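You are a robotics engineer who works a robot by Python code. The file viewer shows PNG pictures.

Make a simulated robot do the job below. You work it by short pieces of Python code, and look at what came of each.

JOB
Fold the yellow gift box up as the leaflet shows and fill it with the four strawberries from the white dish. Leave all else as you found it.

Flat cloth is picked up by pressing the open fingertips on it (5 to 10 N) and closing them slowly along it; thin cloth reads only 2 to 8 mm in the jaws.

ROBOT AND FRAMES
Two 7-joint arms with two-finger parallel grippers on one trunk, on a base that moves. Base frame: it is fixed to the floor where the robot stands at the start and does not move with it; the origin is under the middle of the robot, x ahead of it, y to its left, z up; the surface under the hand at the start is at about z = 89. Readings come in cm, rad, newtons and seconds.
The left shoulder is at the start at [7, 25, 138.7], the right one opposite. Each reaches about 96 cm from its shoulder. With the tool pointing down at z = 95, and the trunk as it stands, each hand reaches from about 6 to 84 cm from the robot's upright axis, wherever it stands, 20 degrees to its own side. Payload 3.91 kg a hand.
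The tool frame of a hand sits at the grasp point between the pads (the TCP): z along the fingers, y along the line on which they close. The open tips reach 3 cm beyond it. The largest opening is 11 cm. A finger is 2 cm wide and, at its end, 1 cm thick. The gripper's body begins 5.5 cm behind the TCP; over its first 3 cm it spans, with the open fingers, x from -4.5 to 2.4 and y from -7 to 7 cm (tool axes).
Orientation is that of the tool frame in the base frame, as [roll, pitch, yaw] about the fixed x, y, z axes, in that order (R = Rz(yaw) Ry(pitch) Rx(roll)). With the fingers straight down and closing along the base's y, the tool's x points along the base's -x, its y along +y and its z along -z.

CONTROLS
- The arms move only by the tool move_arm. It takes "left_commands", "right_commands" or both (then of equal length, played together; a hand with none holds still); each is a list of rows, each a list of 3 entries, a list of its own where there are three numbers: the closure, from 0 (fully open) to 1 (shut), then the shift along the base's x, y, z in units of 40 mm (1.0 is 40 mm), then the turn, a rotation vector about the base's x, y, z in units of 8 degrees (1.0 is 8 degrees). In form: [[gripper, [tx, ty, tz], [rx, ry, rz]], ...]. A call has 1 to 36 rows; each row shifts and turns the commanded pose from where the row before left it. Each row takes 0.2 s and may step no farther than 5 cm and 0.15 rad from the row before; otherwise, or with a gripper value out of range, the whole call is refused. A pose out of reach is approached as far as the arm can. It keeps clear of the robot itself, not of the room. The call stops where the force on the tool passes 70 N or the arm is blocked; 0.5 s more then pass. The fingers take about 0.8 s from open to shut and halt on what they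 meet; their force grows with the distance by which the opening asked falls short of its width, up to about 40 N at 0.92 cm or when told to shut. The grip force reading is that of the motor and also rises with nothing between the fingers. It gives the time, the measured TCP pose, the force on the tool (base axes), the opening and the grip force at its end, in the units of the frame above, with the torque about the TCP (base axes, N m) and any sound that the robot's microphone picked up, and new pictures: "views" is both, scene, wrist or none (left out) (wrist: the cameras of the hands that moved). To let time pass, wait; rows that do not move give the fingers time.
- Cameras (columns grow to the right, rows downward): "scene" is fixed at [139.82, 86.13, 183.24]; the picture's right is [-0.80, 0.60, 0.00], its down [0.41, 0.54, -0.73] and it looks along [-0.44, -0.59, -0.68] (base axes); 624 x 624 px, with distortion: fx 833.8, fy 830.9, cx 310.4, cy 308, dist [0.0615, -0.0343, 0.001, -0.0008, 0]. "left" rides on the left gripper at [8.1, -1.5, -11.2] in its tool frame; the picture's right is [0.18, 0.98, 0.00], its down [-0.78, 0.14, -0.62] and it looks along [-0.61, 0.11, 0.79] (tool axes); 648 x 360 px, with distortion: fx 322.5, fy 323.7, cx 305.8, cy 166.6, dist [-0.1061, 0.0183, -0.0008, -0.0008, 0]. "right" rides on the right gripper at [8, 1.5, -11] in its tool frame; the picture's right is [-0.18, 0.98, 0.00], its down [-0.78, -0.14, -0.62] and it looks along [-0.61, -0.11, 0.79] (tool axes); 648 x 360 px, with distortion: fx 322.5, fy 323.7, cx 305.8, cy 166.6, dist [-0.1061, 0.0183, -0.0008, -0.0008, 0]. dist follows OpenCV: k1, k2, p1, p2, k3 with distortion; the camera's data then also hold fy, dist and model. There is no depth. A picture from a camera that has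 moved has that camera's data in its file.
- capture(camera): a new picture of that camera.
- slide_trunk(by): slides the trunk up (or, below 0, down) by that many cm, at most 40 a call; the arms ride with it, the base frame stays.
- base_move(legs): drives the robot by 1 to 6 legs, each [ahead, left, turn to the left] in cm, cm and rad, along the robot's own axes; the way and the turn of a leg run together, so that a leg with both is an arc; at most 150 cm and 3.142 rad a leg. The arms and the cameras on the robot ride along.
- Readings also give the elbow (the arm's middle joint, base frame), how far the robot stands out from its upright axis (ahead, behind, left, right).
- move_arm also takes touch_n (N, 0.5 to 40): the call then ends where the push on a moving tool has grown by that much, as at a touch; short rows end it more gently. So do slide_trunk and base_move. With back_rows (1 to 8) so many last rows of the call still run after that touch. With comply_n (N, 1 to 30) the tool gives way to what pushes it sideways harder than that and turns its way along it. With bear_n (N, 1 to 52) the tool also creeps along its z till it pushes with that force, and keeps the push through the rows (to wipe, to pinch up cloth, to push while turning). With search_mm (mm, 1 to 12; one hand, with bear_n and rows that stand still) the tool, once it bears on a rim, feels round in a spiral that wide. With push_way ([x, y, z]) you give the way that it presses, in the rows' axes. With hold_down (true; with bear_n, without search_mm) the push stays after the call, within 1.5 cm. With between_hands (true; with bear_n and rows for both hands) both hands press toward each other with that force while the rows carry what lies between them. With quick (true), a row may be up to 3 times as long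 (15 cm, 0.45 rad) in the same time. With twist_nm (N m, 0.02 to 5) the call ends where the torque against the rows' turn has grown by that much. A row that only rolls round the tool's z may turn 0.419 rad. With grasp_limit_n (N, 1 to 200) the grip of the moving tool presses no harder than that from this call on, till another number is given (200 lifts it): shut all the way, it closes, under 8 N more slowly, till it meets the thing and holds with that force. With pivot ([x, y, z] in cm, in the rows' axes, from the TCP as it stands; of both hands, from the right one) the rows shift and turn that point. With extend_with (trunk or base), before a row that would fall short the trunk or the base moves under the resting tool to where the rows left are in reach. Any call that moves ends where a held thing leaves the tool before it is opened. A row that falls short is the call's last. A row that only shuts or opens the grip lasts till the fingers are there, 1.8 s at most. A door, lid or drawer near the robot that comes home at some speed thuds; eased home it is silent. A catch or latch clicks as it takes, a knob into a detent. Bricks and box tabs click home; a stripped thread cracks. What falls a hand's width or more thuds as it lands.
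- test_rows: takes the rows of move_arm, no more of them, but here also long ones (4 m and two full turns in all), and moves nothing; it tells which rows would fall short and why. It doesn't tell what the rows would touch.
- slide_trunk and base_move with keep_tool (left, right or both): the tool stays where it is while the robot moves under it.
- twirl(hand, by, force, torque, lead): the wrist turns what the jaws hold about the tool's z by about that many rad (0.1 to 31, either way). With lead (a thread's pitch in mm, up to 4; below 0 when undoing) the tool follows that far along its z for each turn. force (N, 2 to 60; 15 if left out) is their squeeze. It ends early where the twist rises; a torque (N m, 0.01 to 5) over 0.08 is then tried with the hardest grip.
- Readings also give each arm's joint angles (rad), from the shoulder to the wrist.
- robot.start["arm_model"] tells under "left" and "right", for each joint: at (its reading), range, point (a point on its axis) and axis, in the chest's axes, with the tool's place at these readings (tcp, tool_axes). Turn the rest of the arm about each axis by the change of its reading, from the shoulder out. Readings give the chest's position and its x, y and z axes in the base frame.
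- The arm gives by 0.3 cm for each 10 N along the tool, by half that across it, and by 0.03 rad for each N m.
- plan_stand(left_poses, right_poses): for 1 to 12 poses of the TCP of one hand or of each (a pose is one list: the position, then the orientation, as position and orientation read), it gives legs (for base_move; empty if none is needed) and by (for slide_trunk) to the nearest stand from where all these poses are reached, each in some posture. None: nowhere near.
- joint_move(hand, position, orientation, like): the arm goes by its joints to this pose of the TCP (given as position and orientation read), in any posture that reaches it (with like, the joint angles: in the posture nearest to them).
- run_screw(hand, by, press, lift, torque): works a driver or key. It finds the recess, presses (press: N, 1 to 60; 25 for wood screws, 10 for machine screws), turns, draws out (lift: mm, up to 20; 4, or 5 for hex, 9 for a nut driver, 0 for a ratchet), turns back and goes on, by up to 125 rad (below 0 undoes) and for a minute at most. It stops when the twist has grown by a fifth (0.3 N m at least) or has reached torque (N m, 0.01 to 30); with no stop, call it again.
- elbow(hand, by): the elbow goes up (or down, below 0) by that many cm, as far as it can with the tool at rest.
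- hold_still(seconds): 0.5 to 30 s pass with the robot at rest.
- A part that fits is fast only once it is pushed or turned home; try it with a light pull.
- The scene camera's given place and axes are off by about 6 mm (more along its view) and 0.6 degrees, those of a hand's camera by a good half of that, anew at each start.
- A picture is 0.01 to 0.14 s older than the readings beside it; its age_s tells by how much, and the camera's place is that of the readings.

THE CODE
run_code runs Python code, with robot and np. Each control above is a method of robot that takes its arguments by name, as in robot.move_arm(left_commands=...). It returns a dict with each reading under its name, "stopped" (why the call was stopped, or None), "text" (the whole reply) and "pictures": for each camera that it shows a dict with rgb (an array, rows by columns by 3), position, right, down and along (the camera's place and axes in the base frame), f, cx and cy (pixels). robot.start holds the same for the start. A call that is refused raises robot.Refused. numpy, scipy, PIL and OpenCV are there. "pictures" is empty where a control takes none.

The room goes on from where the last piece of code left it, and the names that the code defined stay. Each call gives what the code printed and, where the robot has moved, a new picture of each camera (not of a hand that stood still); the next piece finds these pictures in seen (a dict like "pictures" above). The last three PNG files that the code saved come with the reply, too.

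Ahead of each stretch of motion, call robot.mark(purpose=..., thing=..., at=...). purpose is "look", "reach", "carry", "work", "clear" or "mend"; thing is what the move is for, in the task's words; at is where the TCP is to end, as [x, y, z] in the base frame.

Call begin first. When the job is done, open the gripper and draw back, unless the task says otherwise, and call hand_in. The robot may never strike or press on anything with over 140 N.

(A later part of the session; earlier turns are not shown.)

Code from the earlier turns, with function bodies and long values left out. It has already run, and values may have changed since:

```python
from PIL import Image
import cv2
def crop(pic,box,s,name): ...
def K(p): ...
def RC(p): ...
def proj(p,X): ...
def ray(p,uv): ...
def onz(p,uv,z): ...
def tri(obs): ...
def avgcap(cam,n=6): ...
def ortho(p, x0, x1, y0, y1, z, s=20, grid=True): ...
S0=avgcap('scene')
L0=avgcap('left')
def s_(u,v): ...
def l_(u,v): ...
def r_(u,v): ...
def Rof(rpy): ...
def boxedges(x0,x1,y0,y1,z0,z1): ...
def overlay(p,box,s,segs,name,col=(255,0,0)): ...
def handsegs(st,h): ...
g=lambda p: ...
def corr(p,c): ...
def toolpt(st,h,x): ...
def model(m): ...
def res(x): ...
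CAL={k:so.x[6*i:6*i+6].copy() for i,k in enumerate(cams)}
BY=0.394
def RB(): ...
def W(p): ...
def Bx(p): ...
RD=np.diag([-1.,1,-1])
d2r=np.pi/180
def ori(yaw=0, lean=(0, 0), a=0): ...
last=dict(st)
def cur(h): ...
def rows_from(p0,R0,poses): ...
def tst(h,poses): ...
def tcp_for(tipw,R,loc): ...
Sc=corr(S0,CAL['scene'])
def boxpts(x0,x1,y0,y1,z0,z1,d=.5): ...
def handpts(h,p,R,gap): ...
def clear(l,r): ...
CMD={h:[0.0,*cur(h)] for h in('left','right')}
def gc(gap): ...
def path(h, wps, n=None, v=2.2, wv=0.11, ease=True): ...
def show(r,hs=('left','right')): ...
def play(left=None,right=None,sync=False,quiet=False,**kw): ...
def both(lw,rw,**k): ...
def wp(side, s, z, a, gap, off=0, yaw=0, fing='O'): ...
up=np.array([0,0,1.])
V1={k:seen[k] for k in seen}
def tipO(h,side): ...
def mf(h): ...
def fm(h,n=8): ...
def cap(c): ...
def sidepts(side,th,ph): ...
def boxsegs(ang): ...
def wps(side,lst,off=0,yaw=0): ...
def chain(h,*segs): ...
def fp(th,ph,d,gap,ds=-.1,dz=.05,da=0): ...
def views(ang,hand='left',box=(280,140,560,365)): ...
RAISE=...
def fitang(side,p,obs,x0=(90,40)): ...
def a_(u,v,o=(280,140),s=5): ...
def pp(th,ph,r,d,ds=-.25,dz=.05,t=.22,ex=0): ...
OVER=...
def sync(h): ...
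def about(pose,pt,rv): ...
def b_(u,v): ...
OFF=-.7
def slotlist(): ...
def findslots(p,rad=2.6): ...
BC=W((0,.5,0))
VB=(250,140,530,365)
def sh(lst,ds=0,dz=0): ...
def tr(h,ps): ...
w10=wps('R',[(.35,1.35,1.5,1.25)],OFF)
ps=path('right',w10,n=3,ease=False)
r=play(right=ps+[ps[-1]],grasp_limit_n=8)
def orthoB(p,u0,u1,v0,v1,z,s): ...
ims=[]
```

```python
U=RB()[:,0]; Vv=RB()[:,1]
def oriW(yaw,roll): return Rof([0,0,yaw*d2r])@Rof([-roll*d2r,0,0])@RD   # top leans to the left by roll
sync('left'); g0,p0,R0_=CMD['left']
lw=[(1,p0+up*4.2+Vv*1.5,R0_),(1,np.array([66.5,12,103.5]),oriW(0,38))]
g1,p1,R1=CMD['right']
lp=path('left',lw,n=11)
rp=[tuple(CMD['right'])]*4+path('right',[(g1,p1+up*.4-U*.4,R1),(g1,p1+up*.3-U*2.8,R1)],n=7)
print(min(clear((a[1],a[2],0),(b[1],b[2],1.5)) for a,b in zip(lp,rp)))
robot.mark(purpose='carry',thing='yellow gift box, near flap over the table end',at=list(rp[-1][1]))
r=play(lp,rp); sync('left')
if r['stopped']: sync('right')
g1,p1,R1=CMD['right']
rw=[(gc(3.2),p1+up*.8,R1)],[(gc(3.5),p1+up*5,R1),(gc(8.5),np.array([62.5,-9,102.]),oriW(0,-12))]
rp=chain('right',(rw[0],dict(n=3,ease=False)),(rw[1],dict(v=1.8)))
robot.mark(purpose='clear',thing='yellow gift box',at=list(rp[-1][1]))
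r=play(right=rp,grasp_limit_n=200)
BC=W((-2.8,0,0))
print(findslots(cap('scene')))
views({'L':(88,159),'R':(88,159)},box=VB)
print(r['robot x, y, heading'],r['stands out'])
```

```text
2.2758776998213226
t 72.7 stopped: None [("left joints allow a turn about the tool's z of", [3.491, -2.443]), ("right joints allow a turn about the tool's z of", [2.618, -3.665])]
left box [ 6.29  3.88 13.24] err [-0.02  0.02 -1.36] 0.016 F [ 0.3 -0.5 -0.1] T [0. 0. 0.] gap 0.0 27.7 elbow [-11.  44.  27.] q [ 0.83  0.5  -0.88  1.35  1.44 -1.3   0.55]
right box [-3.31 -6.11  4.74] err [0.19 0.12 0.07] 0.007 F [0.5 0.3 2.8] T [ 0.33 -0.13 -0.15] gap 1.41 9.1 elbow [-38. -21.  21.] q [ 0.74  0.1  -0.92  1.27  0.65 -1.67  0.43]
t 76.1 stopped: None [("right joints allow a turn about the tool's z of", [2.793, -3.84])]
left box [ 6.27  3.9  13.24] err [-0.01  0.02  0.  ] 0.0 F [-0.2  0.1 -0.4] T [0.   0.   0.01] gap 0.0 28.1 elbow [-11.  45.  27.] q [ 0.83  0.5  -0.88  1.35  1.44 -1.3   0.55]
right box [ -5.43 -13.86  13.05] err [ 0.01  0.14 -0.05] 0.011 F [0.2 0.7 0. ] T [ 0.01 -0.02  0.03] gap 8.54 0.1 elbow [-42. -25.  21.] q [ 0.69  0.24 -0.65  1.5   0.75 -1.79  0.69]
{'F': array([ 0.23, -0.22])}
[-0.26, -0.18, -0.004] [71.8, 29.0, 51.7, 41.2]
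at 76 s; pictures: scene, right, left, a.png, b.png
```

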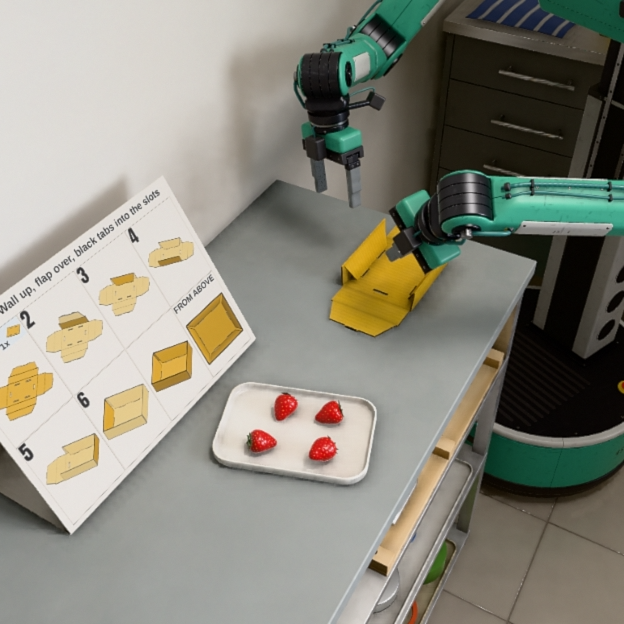

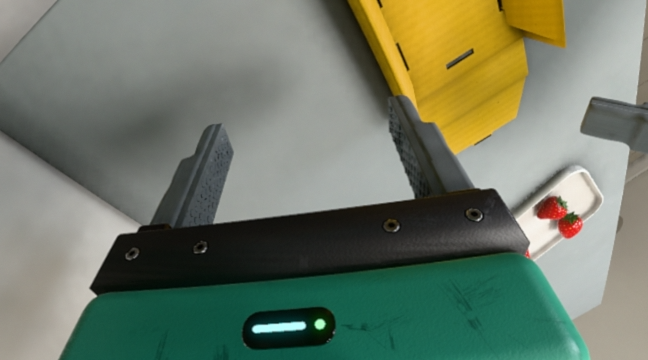

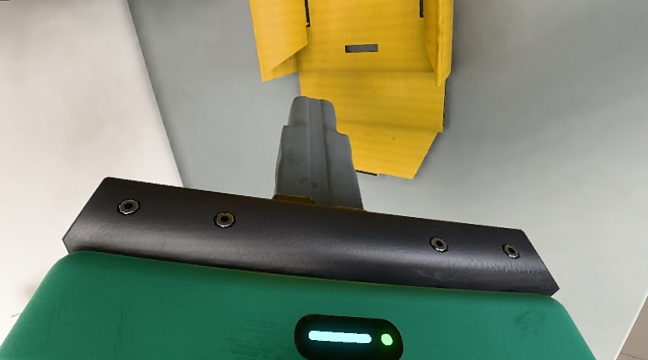

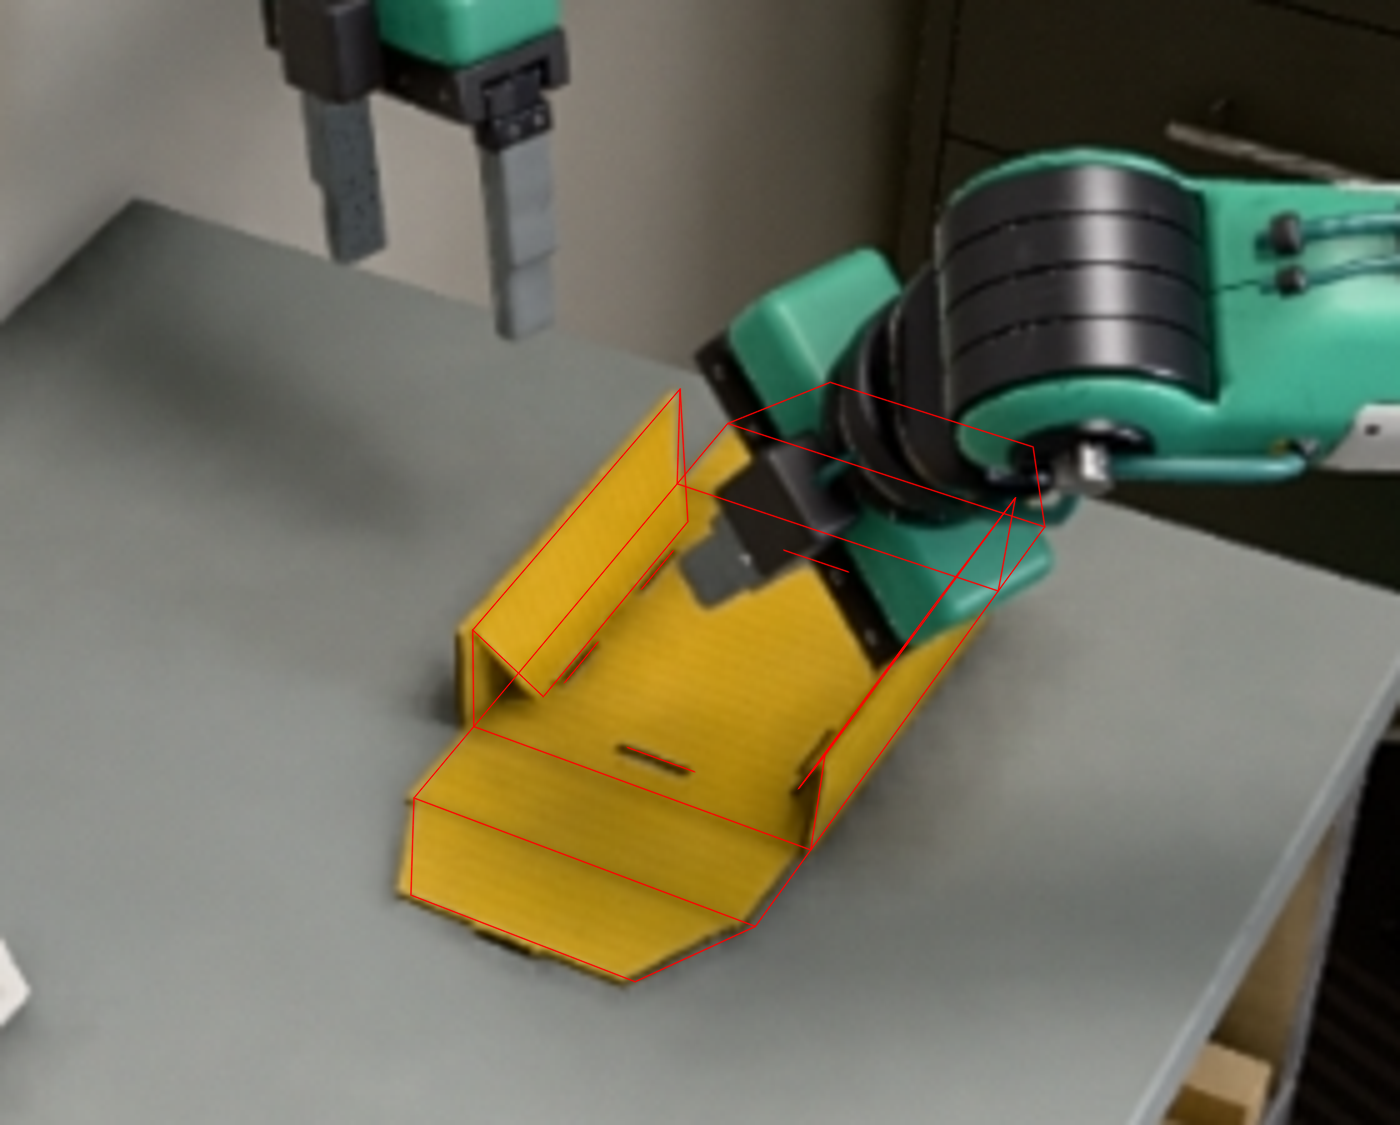

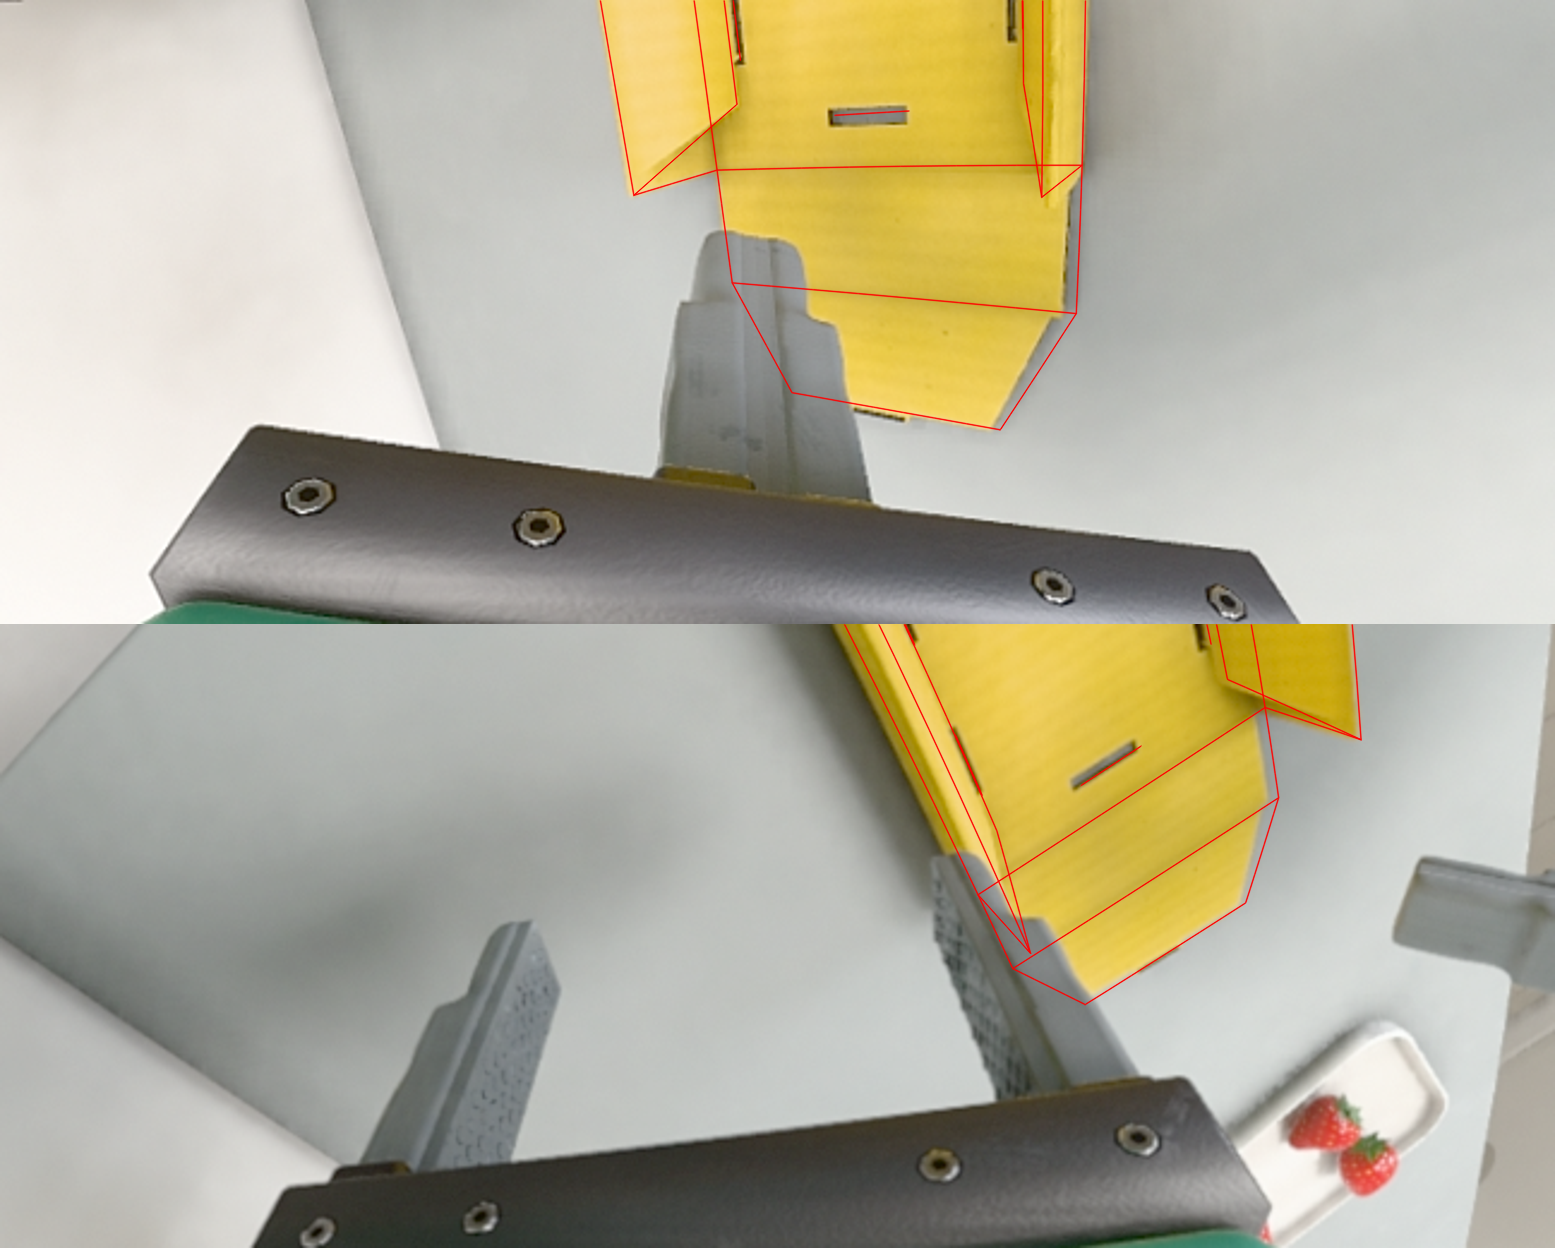

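```python
x,y,hd=last['robot x, y, heading']; tgt=W((2.5,65.5,0))[:2]; th=BY-np.pi/2-hd
d=Rof([0,0,-hd])[:2,:2]@(tgt-[x,y])
Vm=np.array([[np.sin(th),-(1-np.cos(th))],[1-np.cos(th),np.sin(th)]])/th
tw=np.linalg.solve(Vm,d); print(tgt,th,tw)
cn=np.array([38.06,17.6]); out=[]
for f in np.linspace(.01,1,12):
    t=th*f; q=np.array([[np.sin(t),-(1-np.cos(t))],[1-np.cos(t),np.sin(t)]])/th@tw; Q=Rof([0,0,t]); T=np.r_[q,0]
    out.append([np.linalg.norm(q-cn),Bx(Q@np.array(last['right_elbow'])+T)[1],*Bx(Q@toolpt(last,'right',(0,0,-19))+T)[:2],*Bx(Q@toolpt(last,'left',(0,0,-19))+T)[:2]])
print(np.round(out,1))
robot.mark(purpose='reach',thing='short sides of the yellow gift box and the white dish',at=list(Q@cur('left')[0]+T))
r=robot.base_move(legs=[[float(tw[0]),float(tw[1]),float(th)]]); last.update(r); sync('left'); sync('right'); show(r)
print(r['robot x, y, heading'],Bx([*r['robot x, y, heading'][:2],0]))
for c in('scene','left','right'): print(c,findslots(cap(c)))
views({'L':(88,159),'R':(88,159)},box=VB)
```

```text
[36.733 66.377] -1.1727963267948964 [-6.699 80.414]
[[ 41.7 -24.5  -4.4 -17.2  13.7  14.4]
 [ 39.4 -19.4  -5.8 -15.7  15.5  13.8]
 [ 37.7 -14.   -7.1 -14.1  17.2  13. ]
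 [ 36.6  -8.5  -8.2 -12.4  18.8  12. ]
 [ 36.1  -3.   -9.1 -10.6  20.3  10.9]
 [ 36.3   2.6  -9.9  -8.7  21.6   9.5]
 [ 37.2   8.1 -10.4  -6.7  22.9   8.1]
 [ 38.7  13.4 -10.7  -4.7  23.9   6.5]
 [ 40.7  18.6 -10.8  -2.6  24.8   4.9]
 [ 43.2  23.6 -10.7  -0.6  25.5   3.1]
 [ 46.   28.2 -10.4   1.4  26.1   1.3]
 [ 49.1  32.5  -9.8   3.4  26.4  -0.5]]
t 80.5 stopped: None [('cut short', 'leg 1')]
left box [13.56 -1.7  13.33] err [0. 0. 0.] 0.0 F [ 0.1  0.6 -0.6] T [ 0.01 -0.04  0.03] gap 0.0 27.7 elbow [45. 29. 26.] q [ 0.83  0.5  -0.88  1.35  1.44 -1.3   0.55]
right box [-7.32  2.46 12.92] err [0. 0. 0.] 0.0 F [ 0.   0.6 -0.4] T [ 0.   -0.02  0.01] gap 8.54 0.0 elbow [-31.  32.  21.] q [ 0.69  0.24 -0.65  1.5   0.75 -1.79  0.69]
[37.06, 65.8, -1.196] [  2.581  64.841 -88.9  ]
scene {'N': array([ 0.33, -0.03])}
left {'Rf': array([-0.19,  0.05]), 'Rn': array([-0.25,  0.14]), 'F': array([-0.15, -0.15])}
right {'Lf': array([-0.09, -0.22]), 'Ln': array([-0.03, -0.11]), 'Rn': array([-0.24,  0.25]), 'F': array([-0.21, -0.09]), 'N': array([-0.02,  0.16])}
at 81 s; pictures: scene, right, left, a.png, b.png
```

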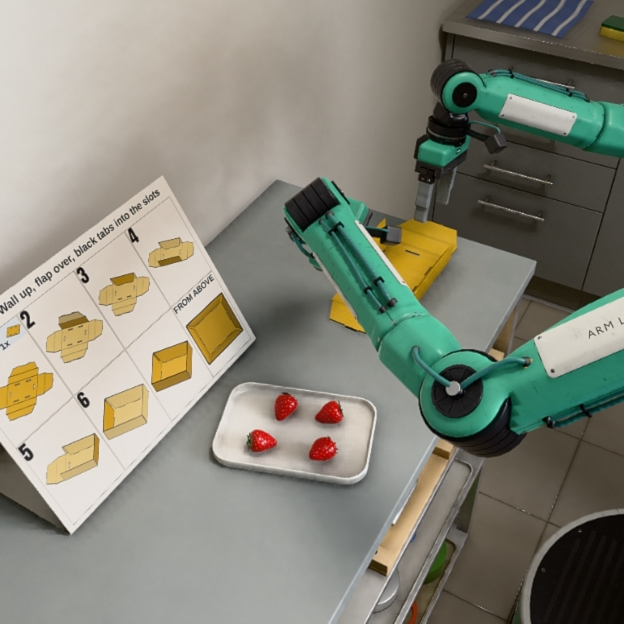

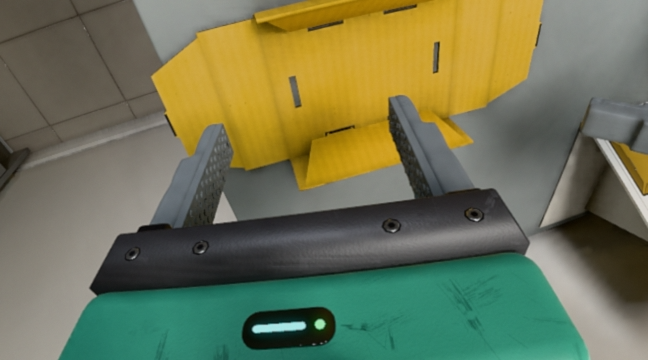

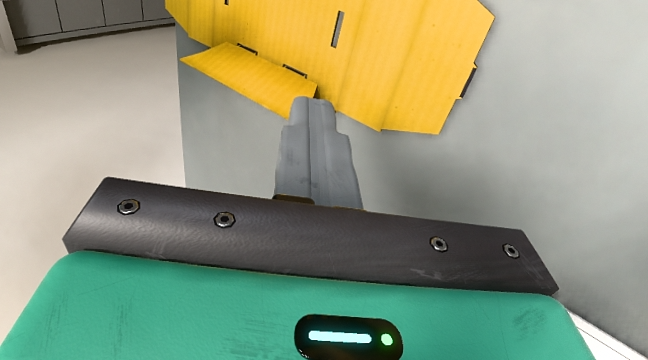

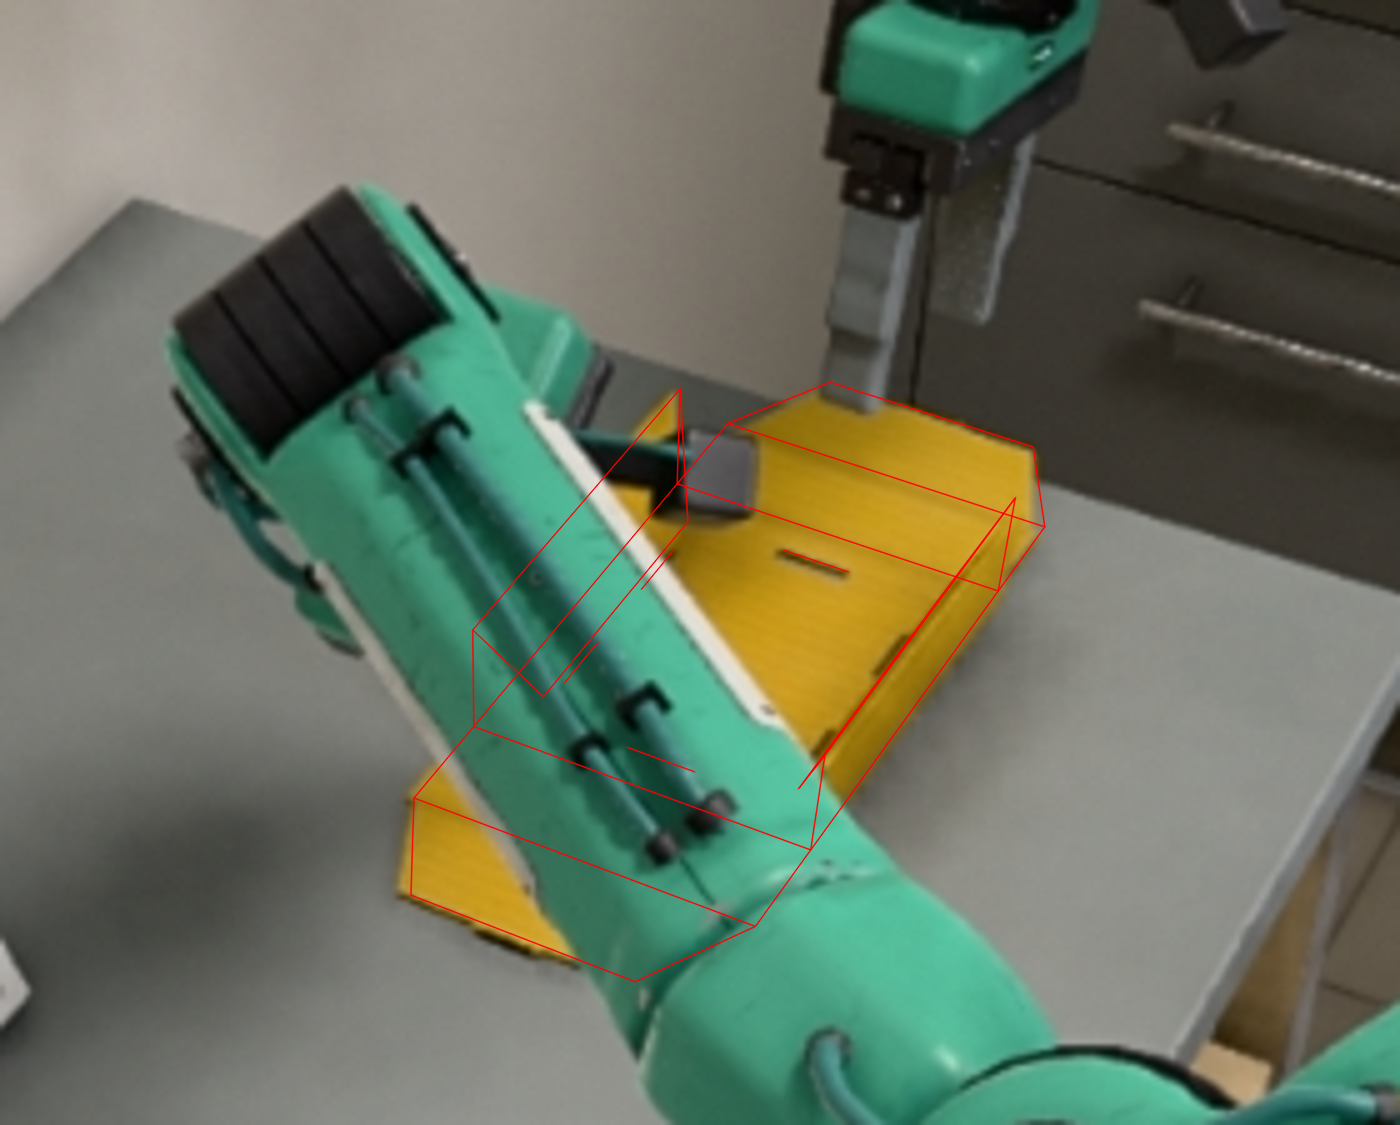

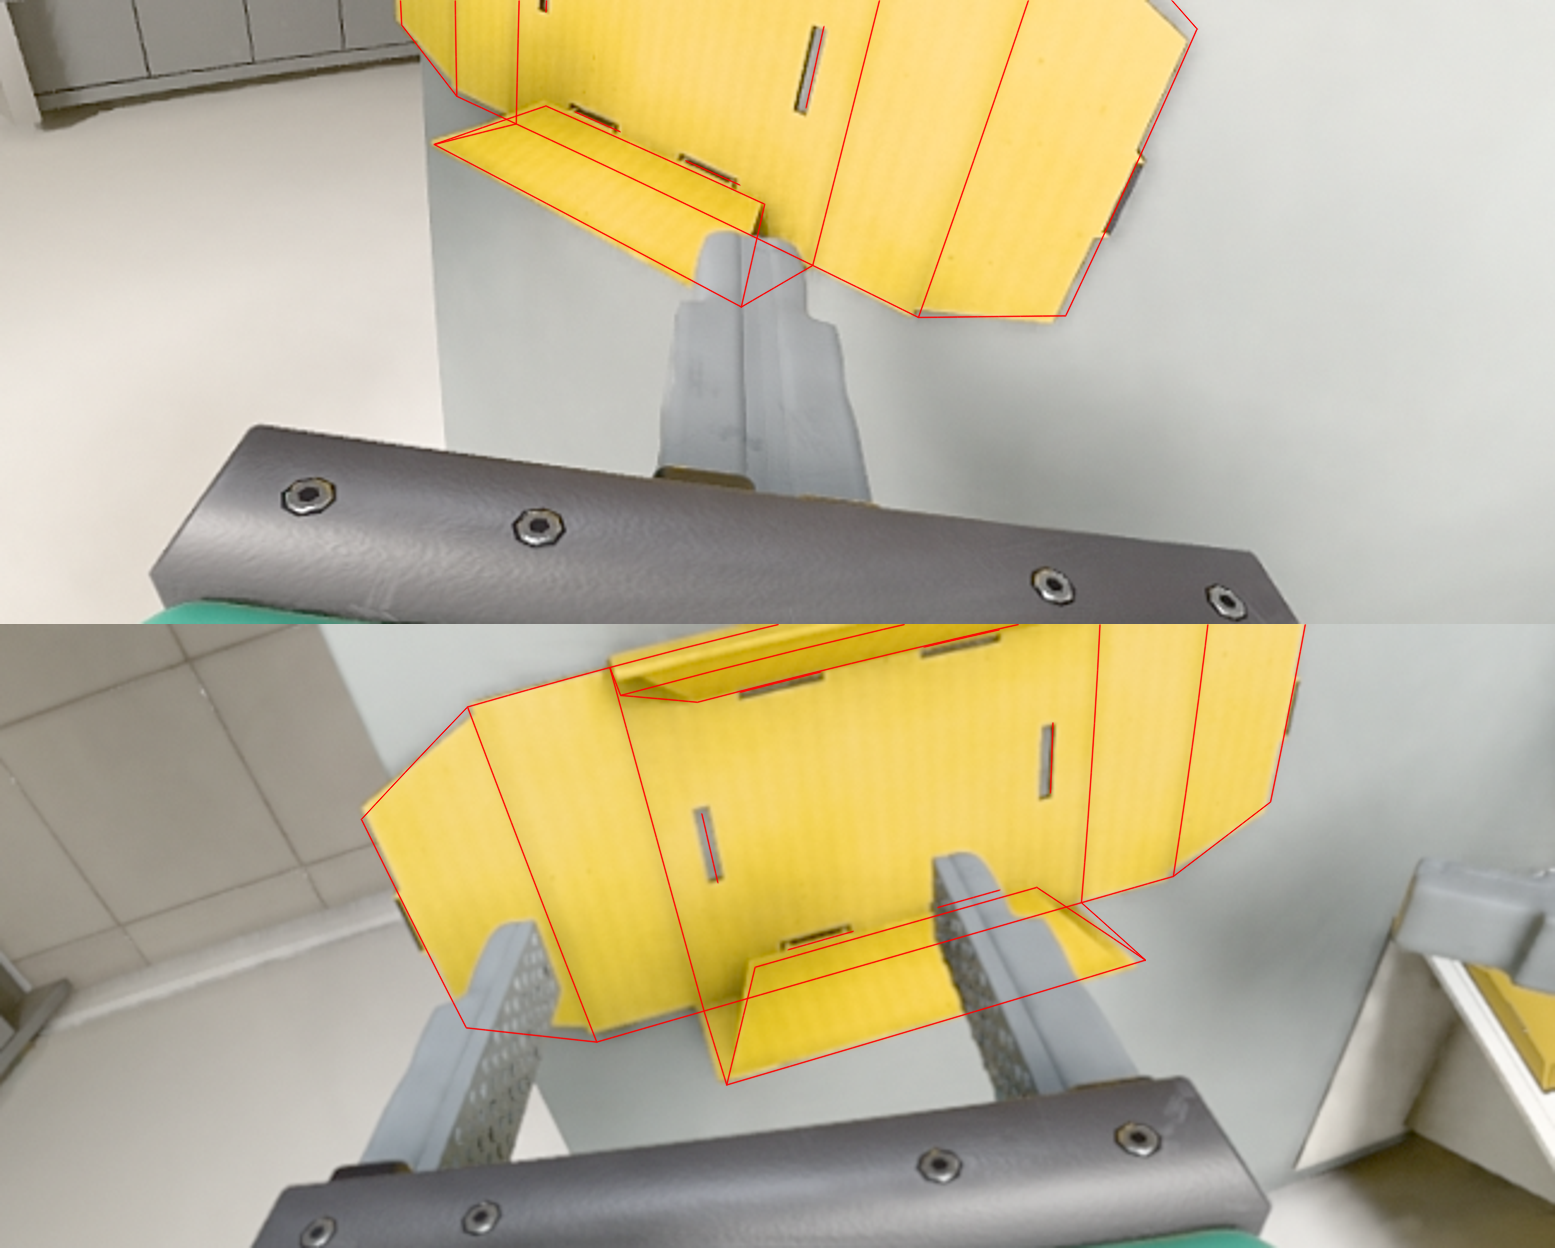

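```python
print(r['text'][-330:])
BC=W((-.1,.03,0)); BY-=.02; U=RB()[:,0]; Vv=RB()[:,1]
Rp=cap('right'); print('table end',[Bx(onz(Rp,b_(*q),88.95)[0]) for q in[(324,626),(384,772),(545,1105),(568,1150)]])
Rl=ori(-90,(1,0),38); pl=tcp_for(W((4.3,-2.6,.25)),Rl,(0,1,3)); OFF=.4
print([round(clear((pl,Rl,0),(*wp('N',*q,off=OFF,yaw=-90)[1:],q[3])),1) for q in[fp(42,75,1,.5),fp(38,76,1,.5),RAISE[2],RAISE[-1],OVER[0],OVER[4],(.3,1.4,0,1.5)]])
lp,rp=both([(1,pl+up*6+U*2.5,Rl),(1,pl+up*.9,Rl)],wps('N',[(9.6,3.5,32,8.5),(10.0,.6,36,8.5)],OFF,-90))
robot.mark(purpose='reach',thing='floor of the yellow gift box and edge of the near short flap',at=list(rp[-1][1]))
print(len(lp),tr('left',lp),tr('right',rp))
r=play(lp[:2],rp[:2])
if np.linalg.norm(cur('right')[0]-CMD['right'][1])<.6:
    r=play(lp[2:],rp[2:]); print(tipO('right','N'))
views({'L':(88,159),'R':(88,159)},box=VB)
```

```text
1, 0.754, -1.791, 0.691]
right_elbow: [18.35, 22.89, 109.62]
trunk travel left (down, up): [-82.2, 11.8]
robot x, y, heading: [37.06, 65.8, -1.196]
stands out: [71.8, 29.0, 51.6, 41.3]
chest position: [37.42, 65.28, 138.65]
chest axes: [[0.3647, -0.9311, -0.0041], [0.9311, 0.3647, 0.0003], [0.0013, -0.004, 1.0]]
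cut short: leg 1
table end [array([-15.312,   9.146,   0.05 ]), array([-15.366,   4.904,   0.05 ]), array([-14.926,  -9.277,   0.05 ]), array([-14.825, -12.025,   0.05 ])]
[np.float64(4.7), np.float64(5.5), np.float64(7.3), np.float64(6.7), np.float64(8.0), np.float64(6.8), np.float64(6.2)]
7 every row is in reach every row is in reach
t 81.5 stopped: None [("left joints allow a turn about the tool's z of", [3.491, -2.443]), ("right joints allow a turn about the tool's z of", [2.793, -3.84])]
left box [11.34 -1.92 11.51] err [ 0.06  0.01 -0.12] 0.003 F [ 0.6 -1.   0. ] T [-0.   -0.01  0.  ] gap 0.0 27.5 elbow [42. 30. 26.] q [ 0.83  0.45 -0.89  1.31  1.42 -1.27  0.54]
right box [-9.83  1.7  11.69] err [-0.08 -0.02  0.16] 0.003 F [ 0.1 -0.4 -0.2] T [ 0.    0.   -0.01] gap 8.54 0.1 elbow [-33.  33.  20.] q [ 0.65  0.28 -0.57  1.48  0.83 -1.72  0.61]
t 83.1 stopped: None [("left joints allow a turn about the tool's z of", [3.316, -2.618]), ("right joints allow a turn about the tool's z of", [3.142, -3.316])]
left box [ 5.26 -2.63  3.97] err [-0.1  -0.03 -0.16] 0.005 F [-0.5  0.6  0.1] T [ 0.01 -0.02  0.01] gap 0.0 27.8 elbow [36. 29. 24.] q [ 0.8   0.28 -0.93  1.09  1.36 -1.16  0.44]
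right box [-16.32   0.47   5.55] err [-0.04  0.07  0.02] 0.004 F [-0.1  0.5  0.2] T [0.01 0.01 0.02] gap 8.54 0.0 elbow [-36.  37.  18.] q [ 0.54  0.34 -0.38  1.29  1.08 -1.53  0.28]
(array([10.05,  0.61]), array([3.14, 5.64]))
at 83 s; pictures: scene, right, left, a.png, b.png
```

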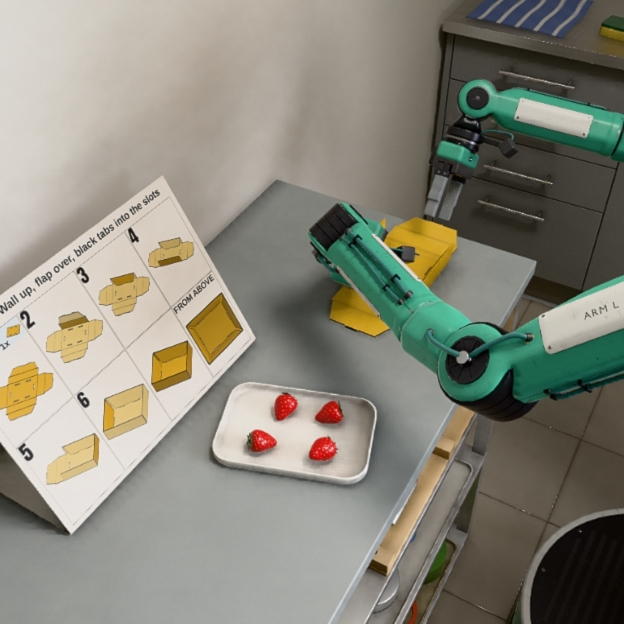

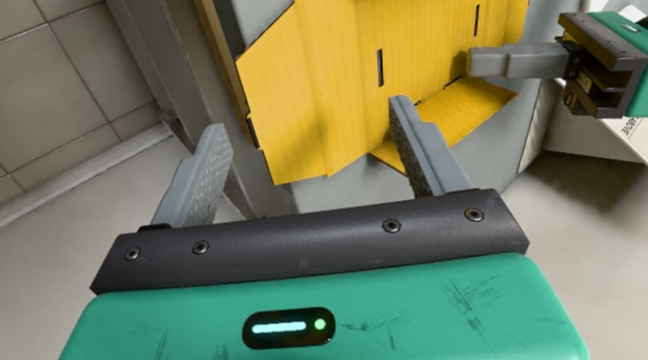

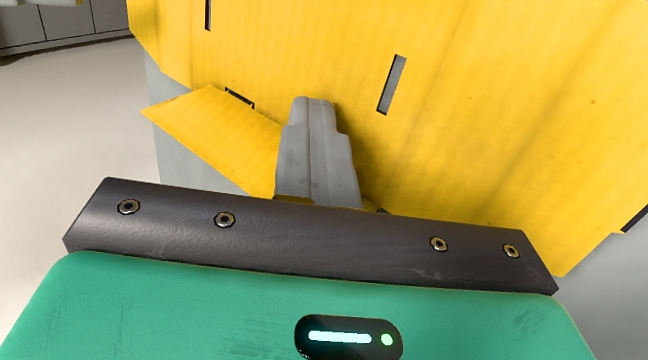

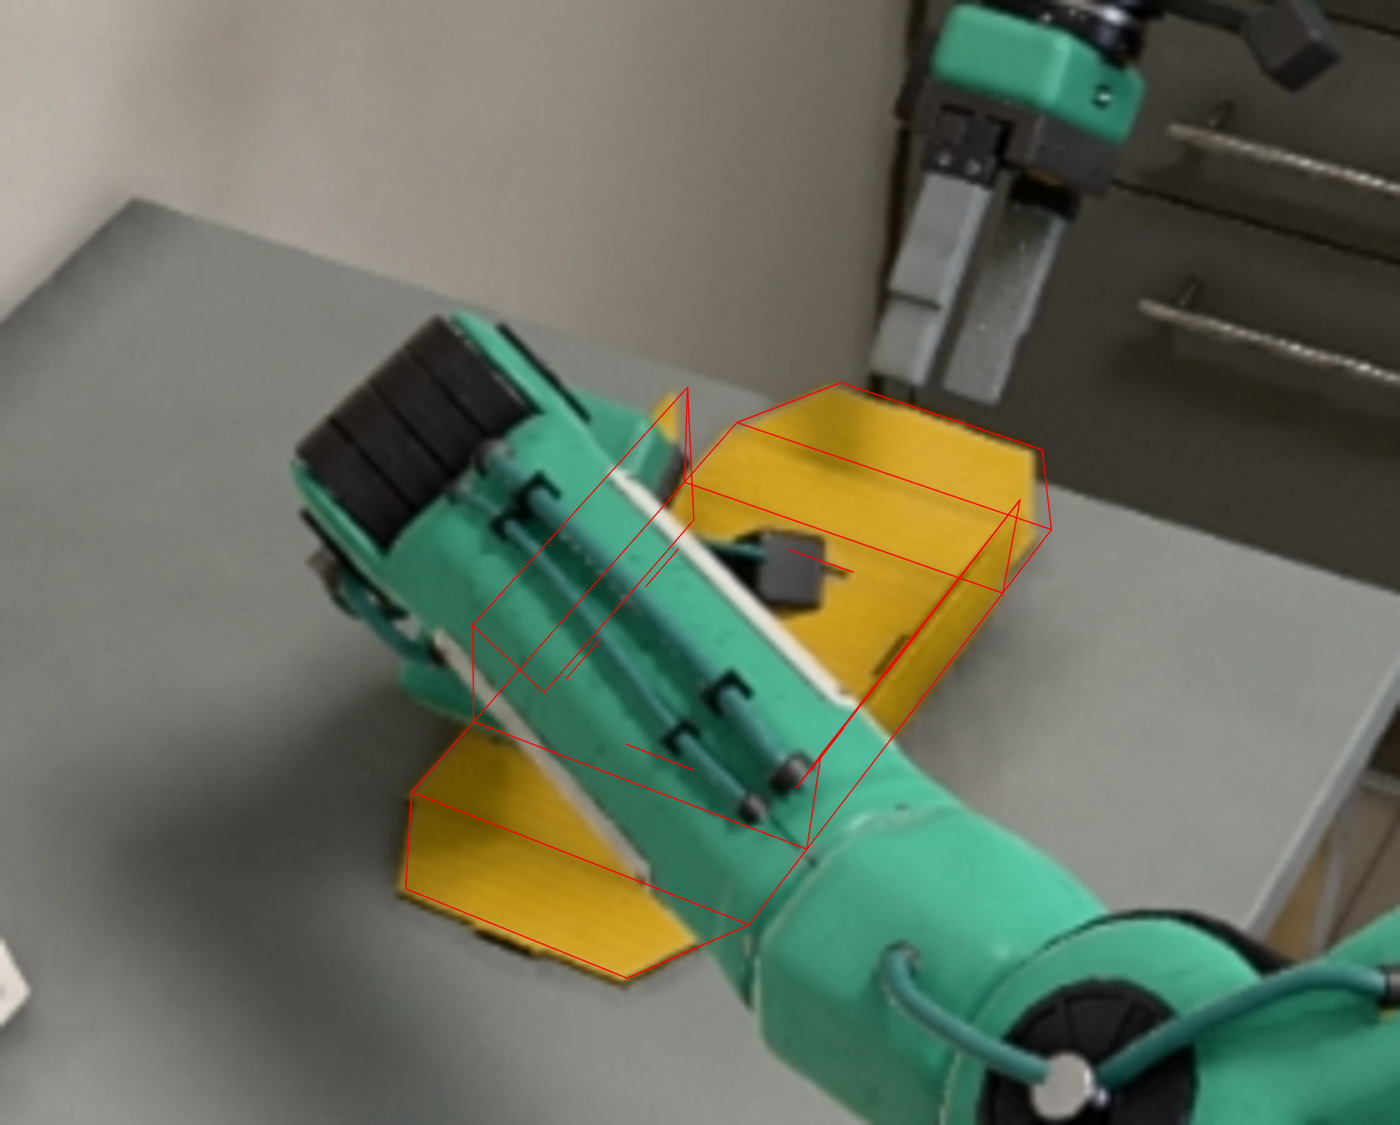

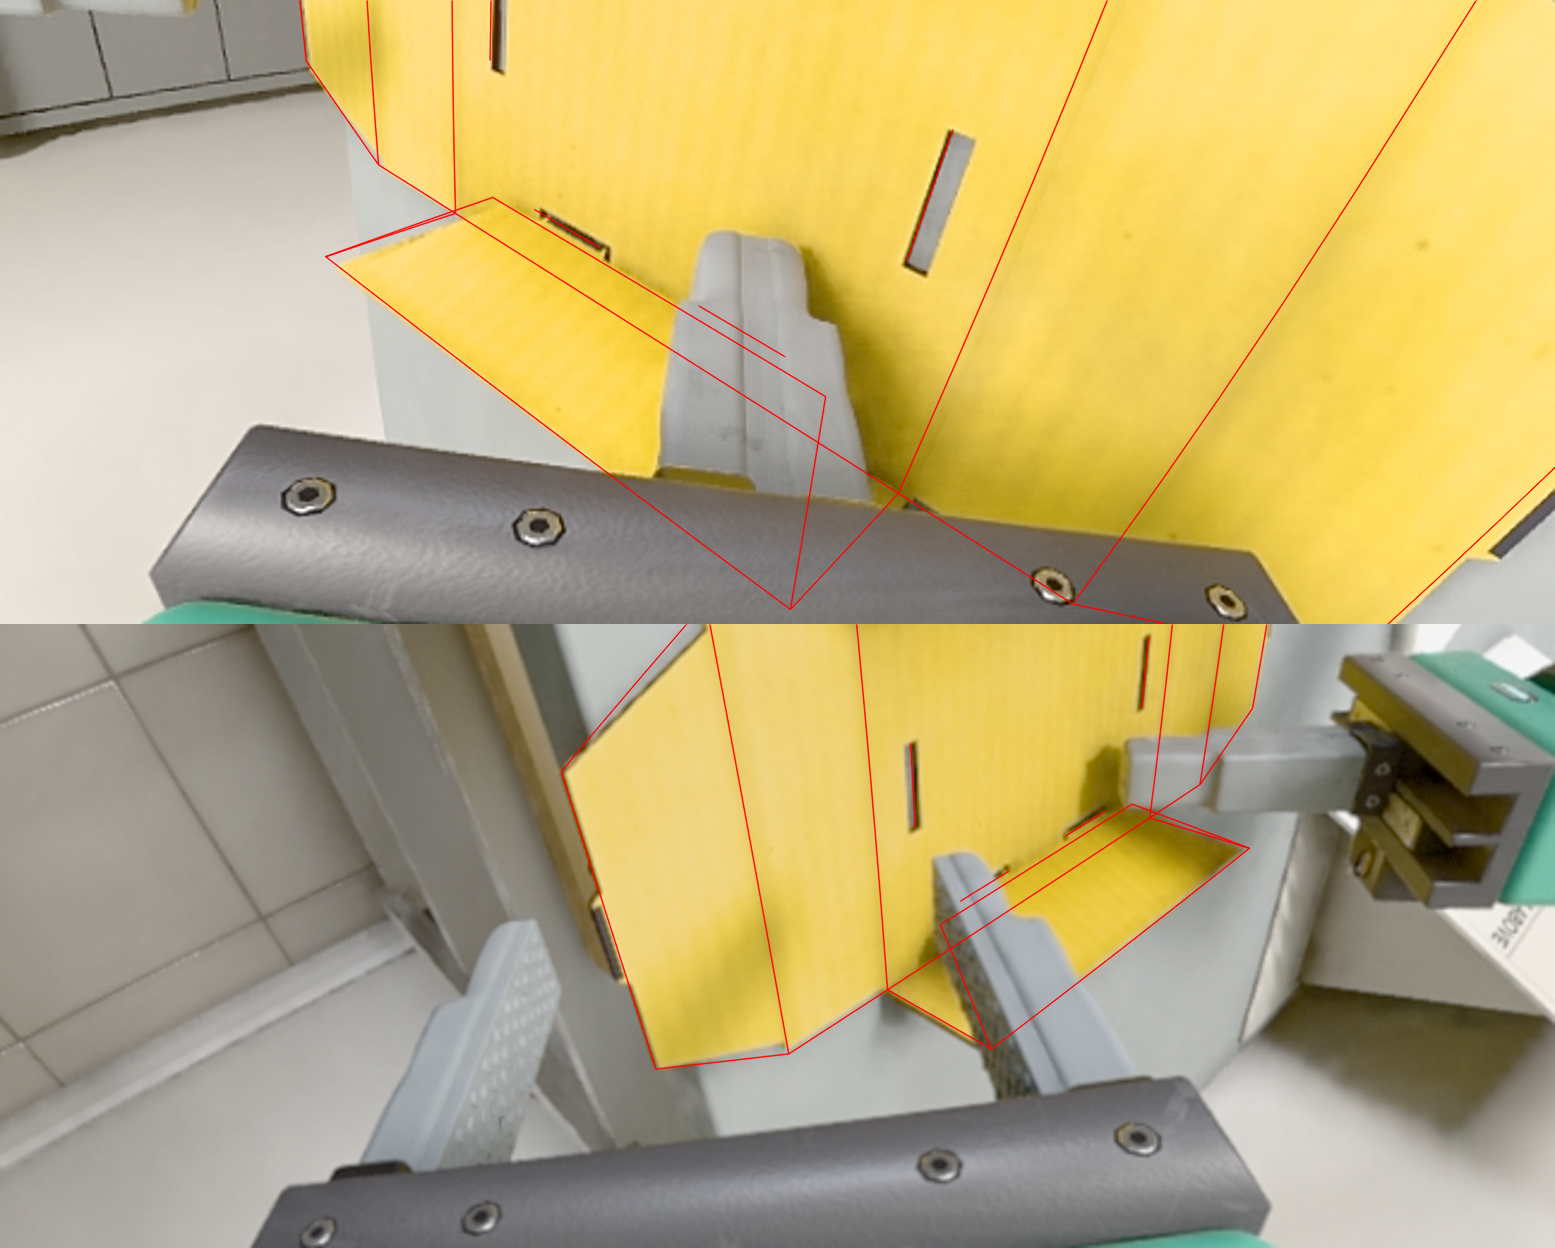

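```python
robot.mark(purpose='work',thing='hold the floor of the yellow gift box down',at=list(pl))
g0,p0,R0_=CMD['left']
r=play([(1,p0-up*.35,R0_)]+[(1,p0-up*.7,R0_)]*4,bear_n=22,push_way=[0,0,-1],hold_down=True,sync=True,quiet=True)
print(mf('left'),findslots(cap('right')),findslots(cap('left')))
wa=wps('N',[(9.1,-.9,36,8.5),(8.2,-1.05,36,8.5)],OFF,-90)
wb=wps('N',[(8.05,.2,38,8.5),(7.5,1.6,40,8.2),(6.3,2.8,41,7),fp(34,12,1.8,5),fp(39,11,1.2,2.6),fp(42,10,1.0,.5)],OFF,-90)
ps=chain('right',(wa,dict(n=4,ease=False)),(wb,dict(n=14,ease=False)))
t=tr('right',ps); print(t)
if t.startswith('every'):
    robot.mark(purpose='work',thing='fold up the near short wall of the yellow gift box',at=list(ps[-1][1]))
    r=play(right=ps); print(tipO('right','N'))
print(findslots(cap('right')))
views({'L':(88,159),'R':(88,159),'N':(42,10)},box=VB)
```

```text
[ 2.48  3.77 21.4 ] {'F': array([-0.45,  0.21]), 'N': array([-0.18,  0.25])} {'Rn': array([0.43, 0.14]), 'F': array([0.22, 0.04])}
every row is in reach
t 88.9 stopped: None [('left_still pressing with', 22), ("right joints allow a turn about the tool's z of", [3.142, -3.316])]
left box [ 5.33 -2.75  3.01] err [-0.   -0.03  0.01] 0.012 F [ 2.8  3.4 20.9] T [ 0.08  0.13 -0.07] gap 0.0 27.1 elbow [36. 29. 23.] q [ 0.79  0.27 -0.92  1.04  1.37 -1.15  0.4 ]
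right box [-13.74   0.63   6.48] err [-0.12  0.23  0.18] 0.002 F [-1.1 -0.  -1.3] T [-0.01 -0.01 -0.04] gap 0.51 0.3 elbow [-34.  36.  18.] q [ 0.55  0.3  -0.39  1.3   1.09 -1.52  0.3 ]
(array([4.14, 3.96]), array([3.73, 4.28]))
{'Rn': array([0.02, 0.13]), 'F': array([-0.08, -0.04]), 'N': array([ 0.03, -0.02])}
at 89 s; pictures: scene, right, left, a.png, b.png
```

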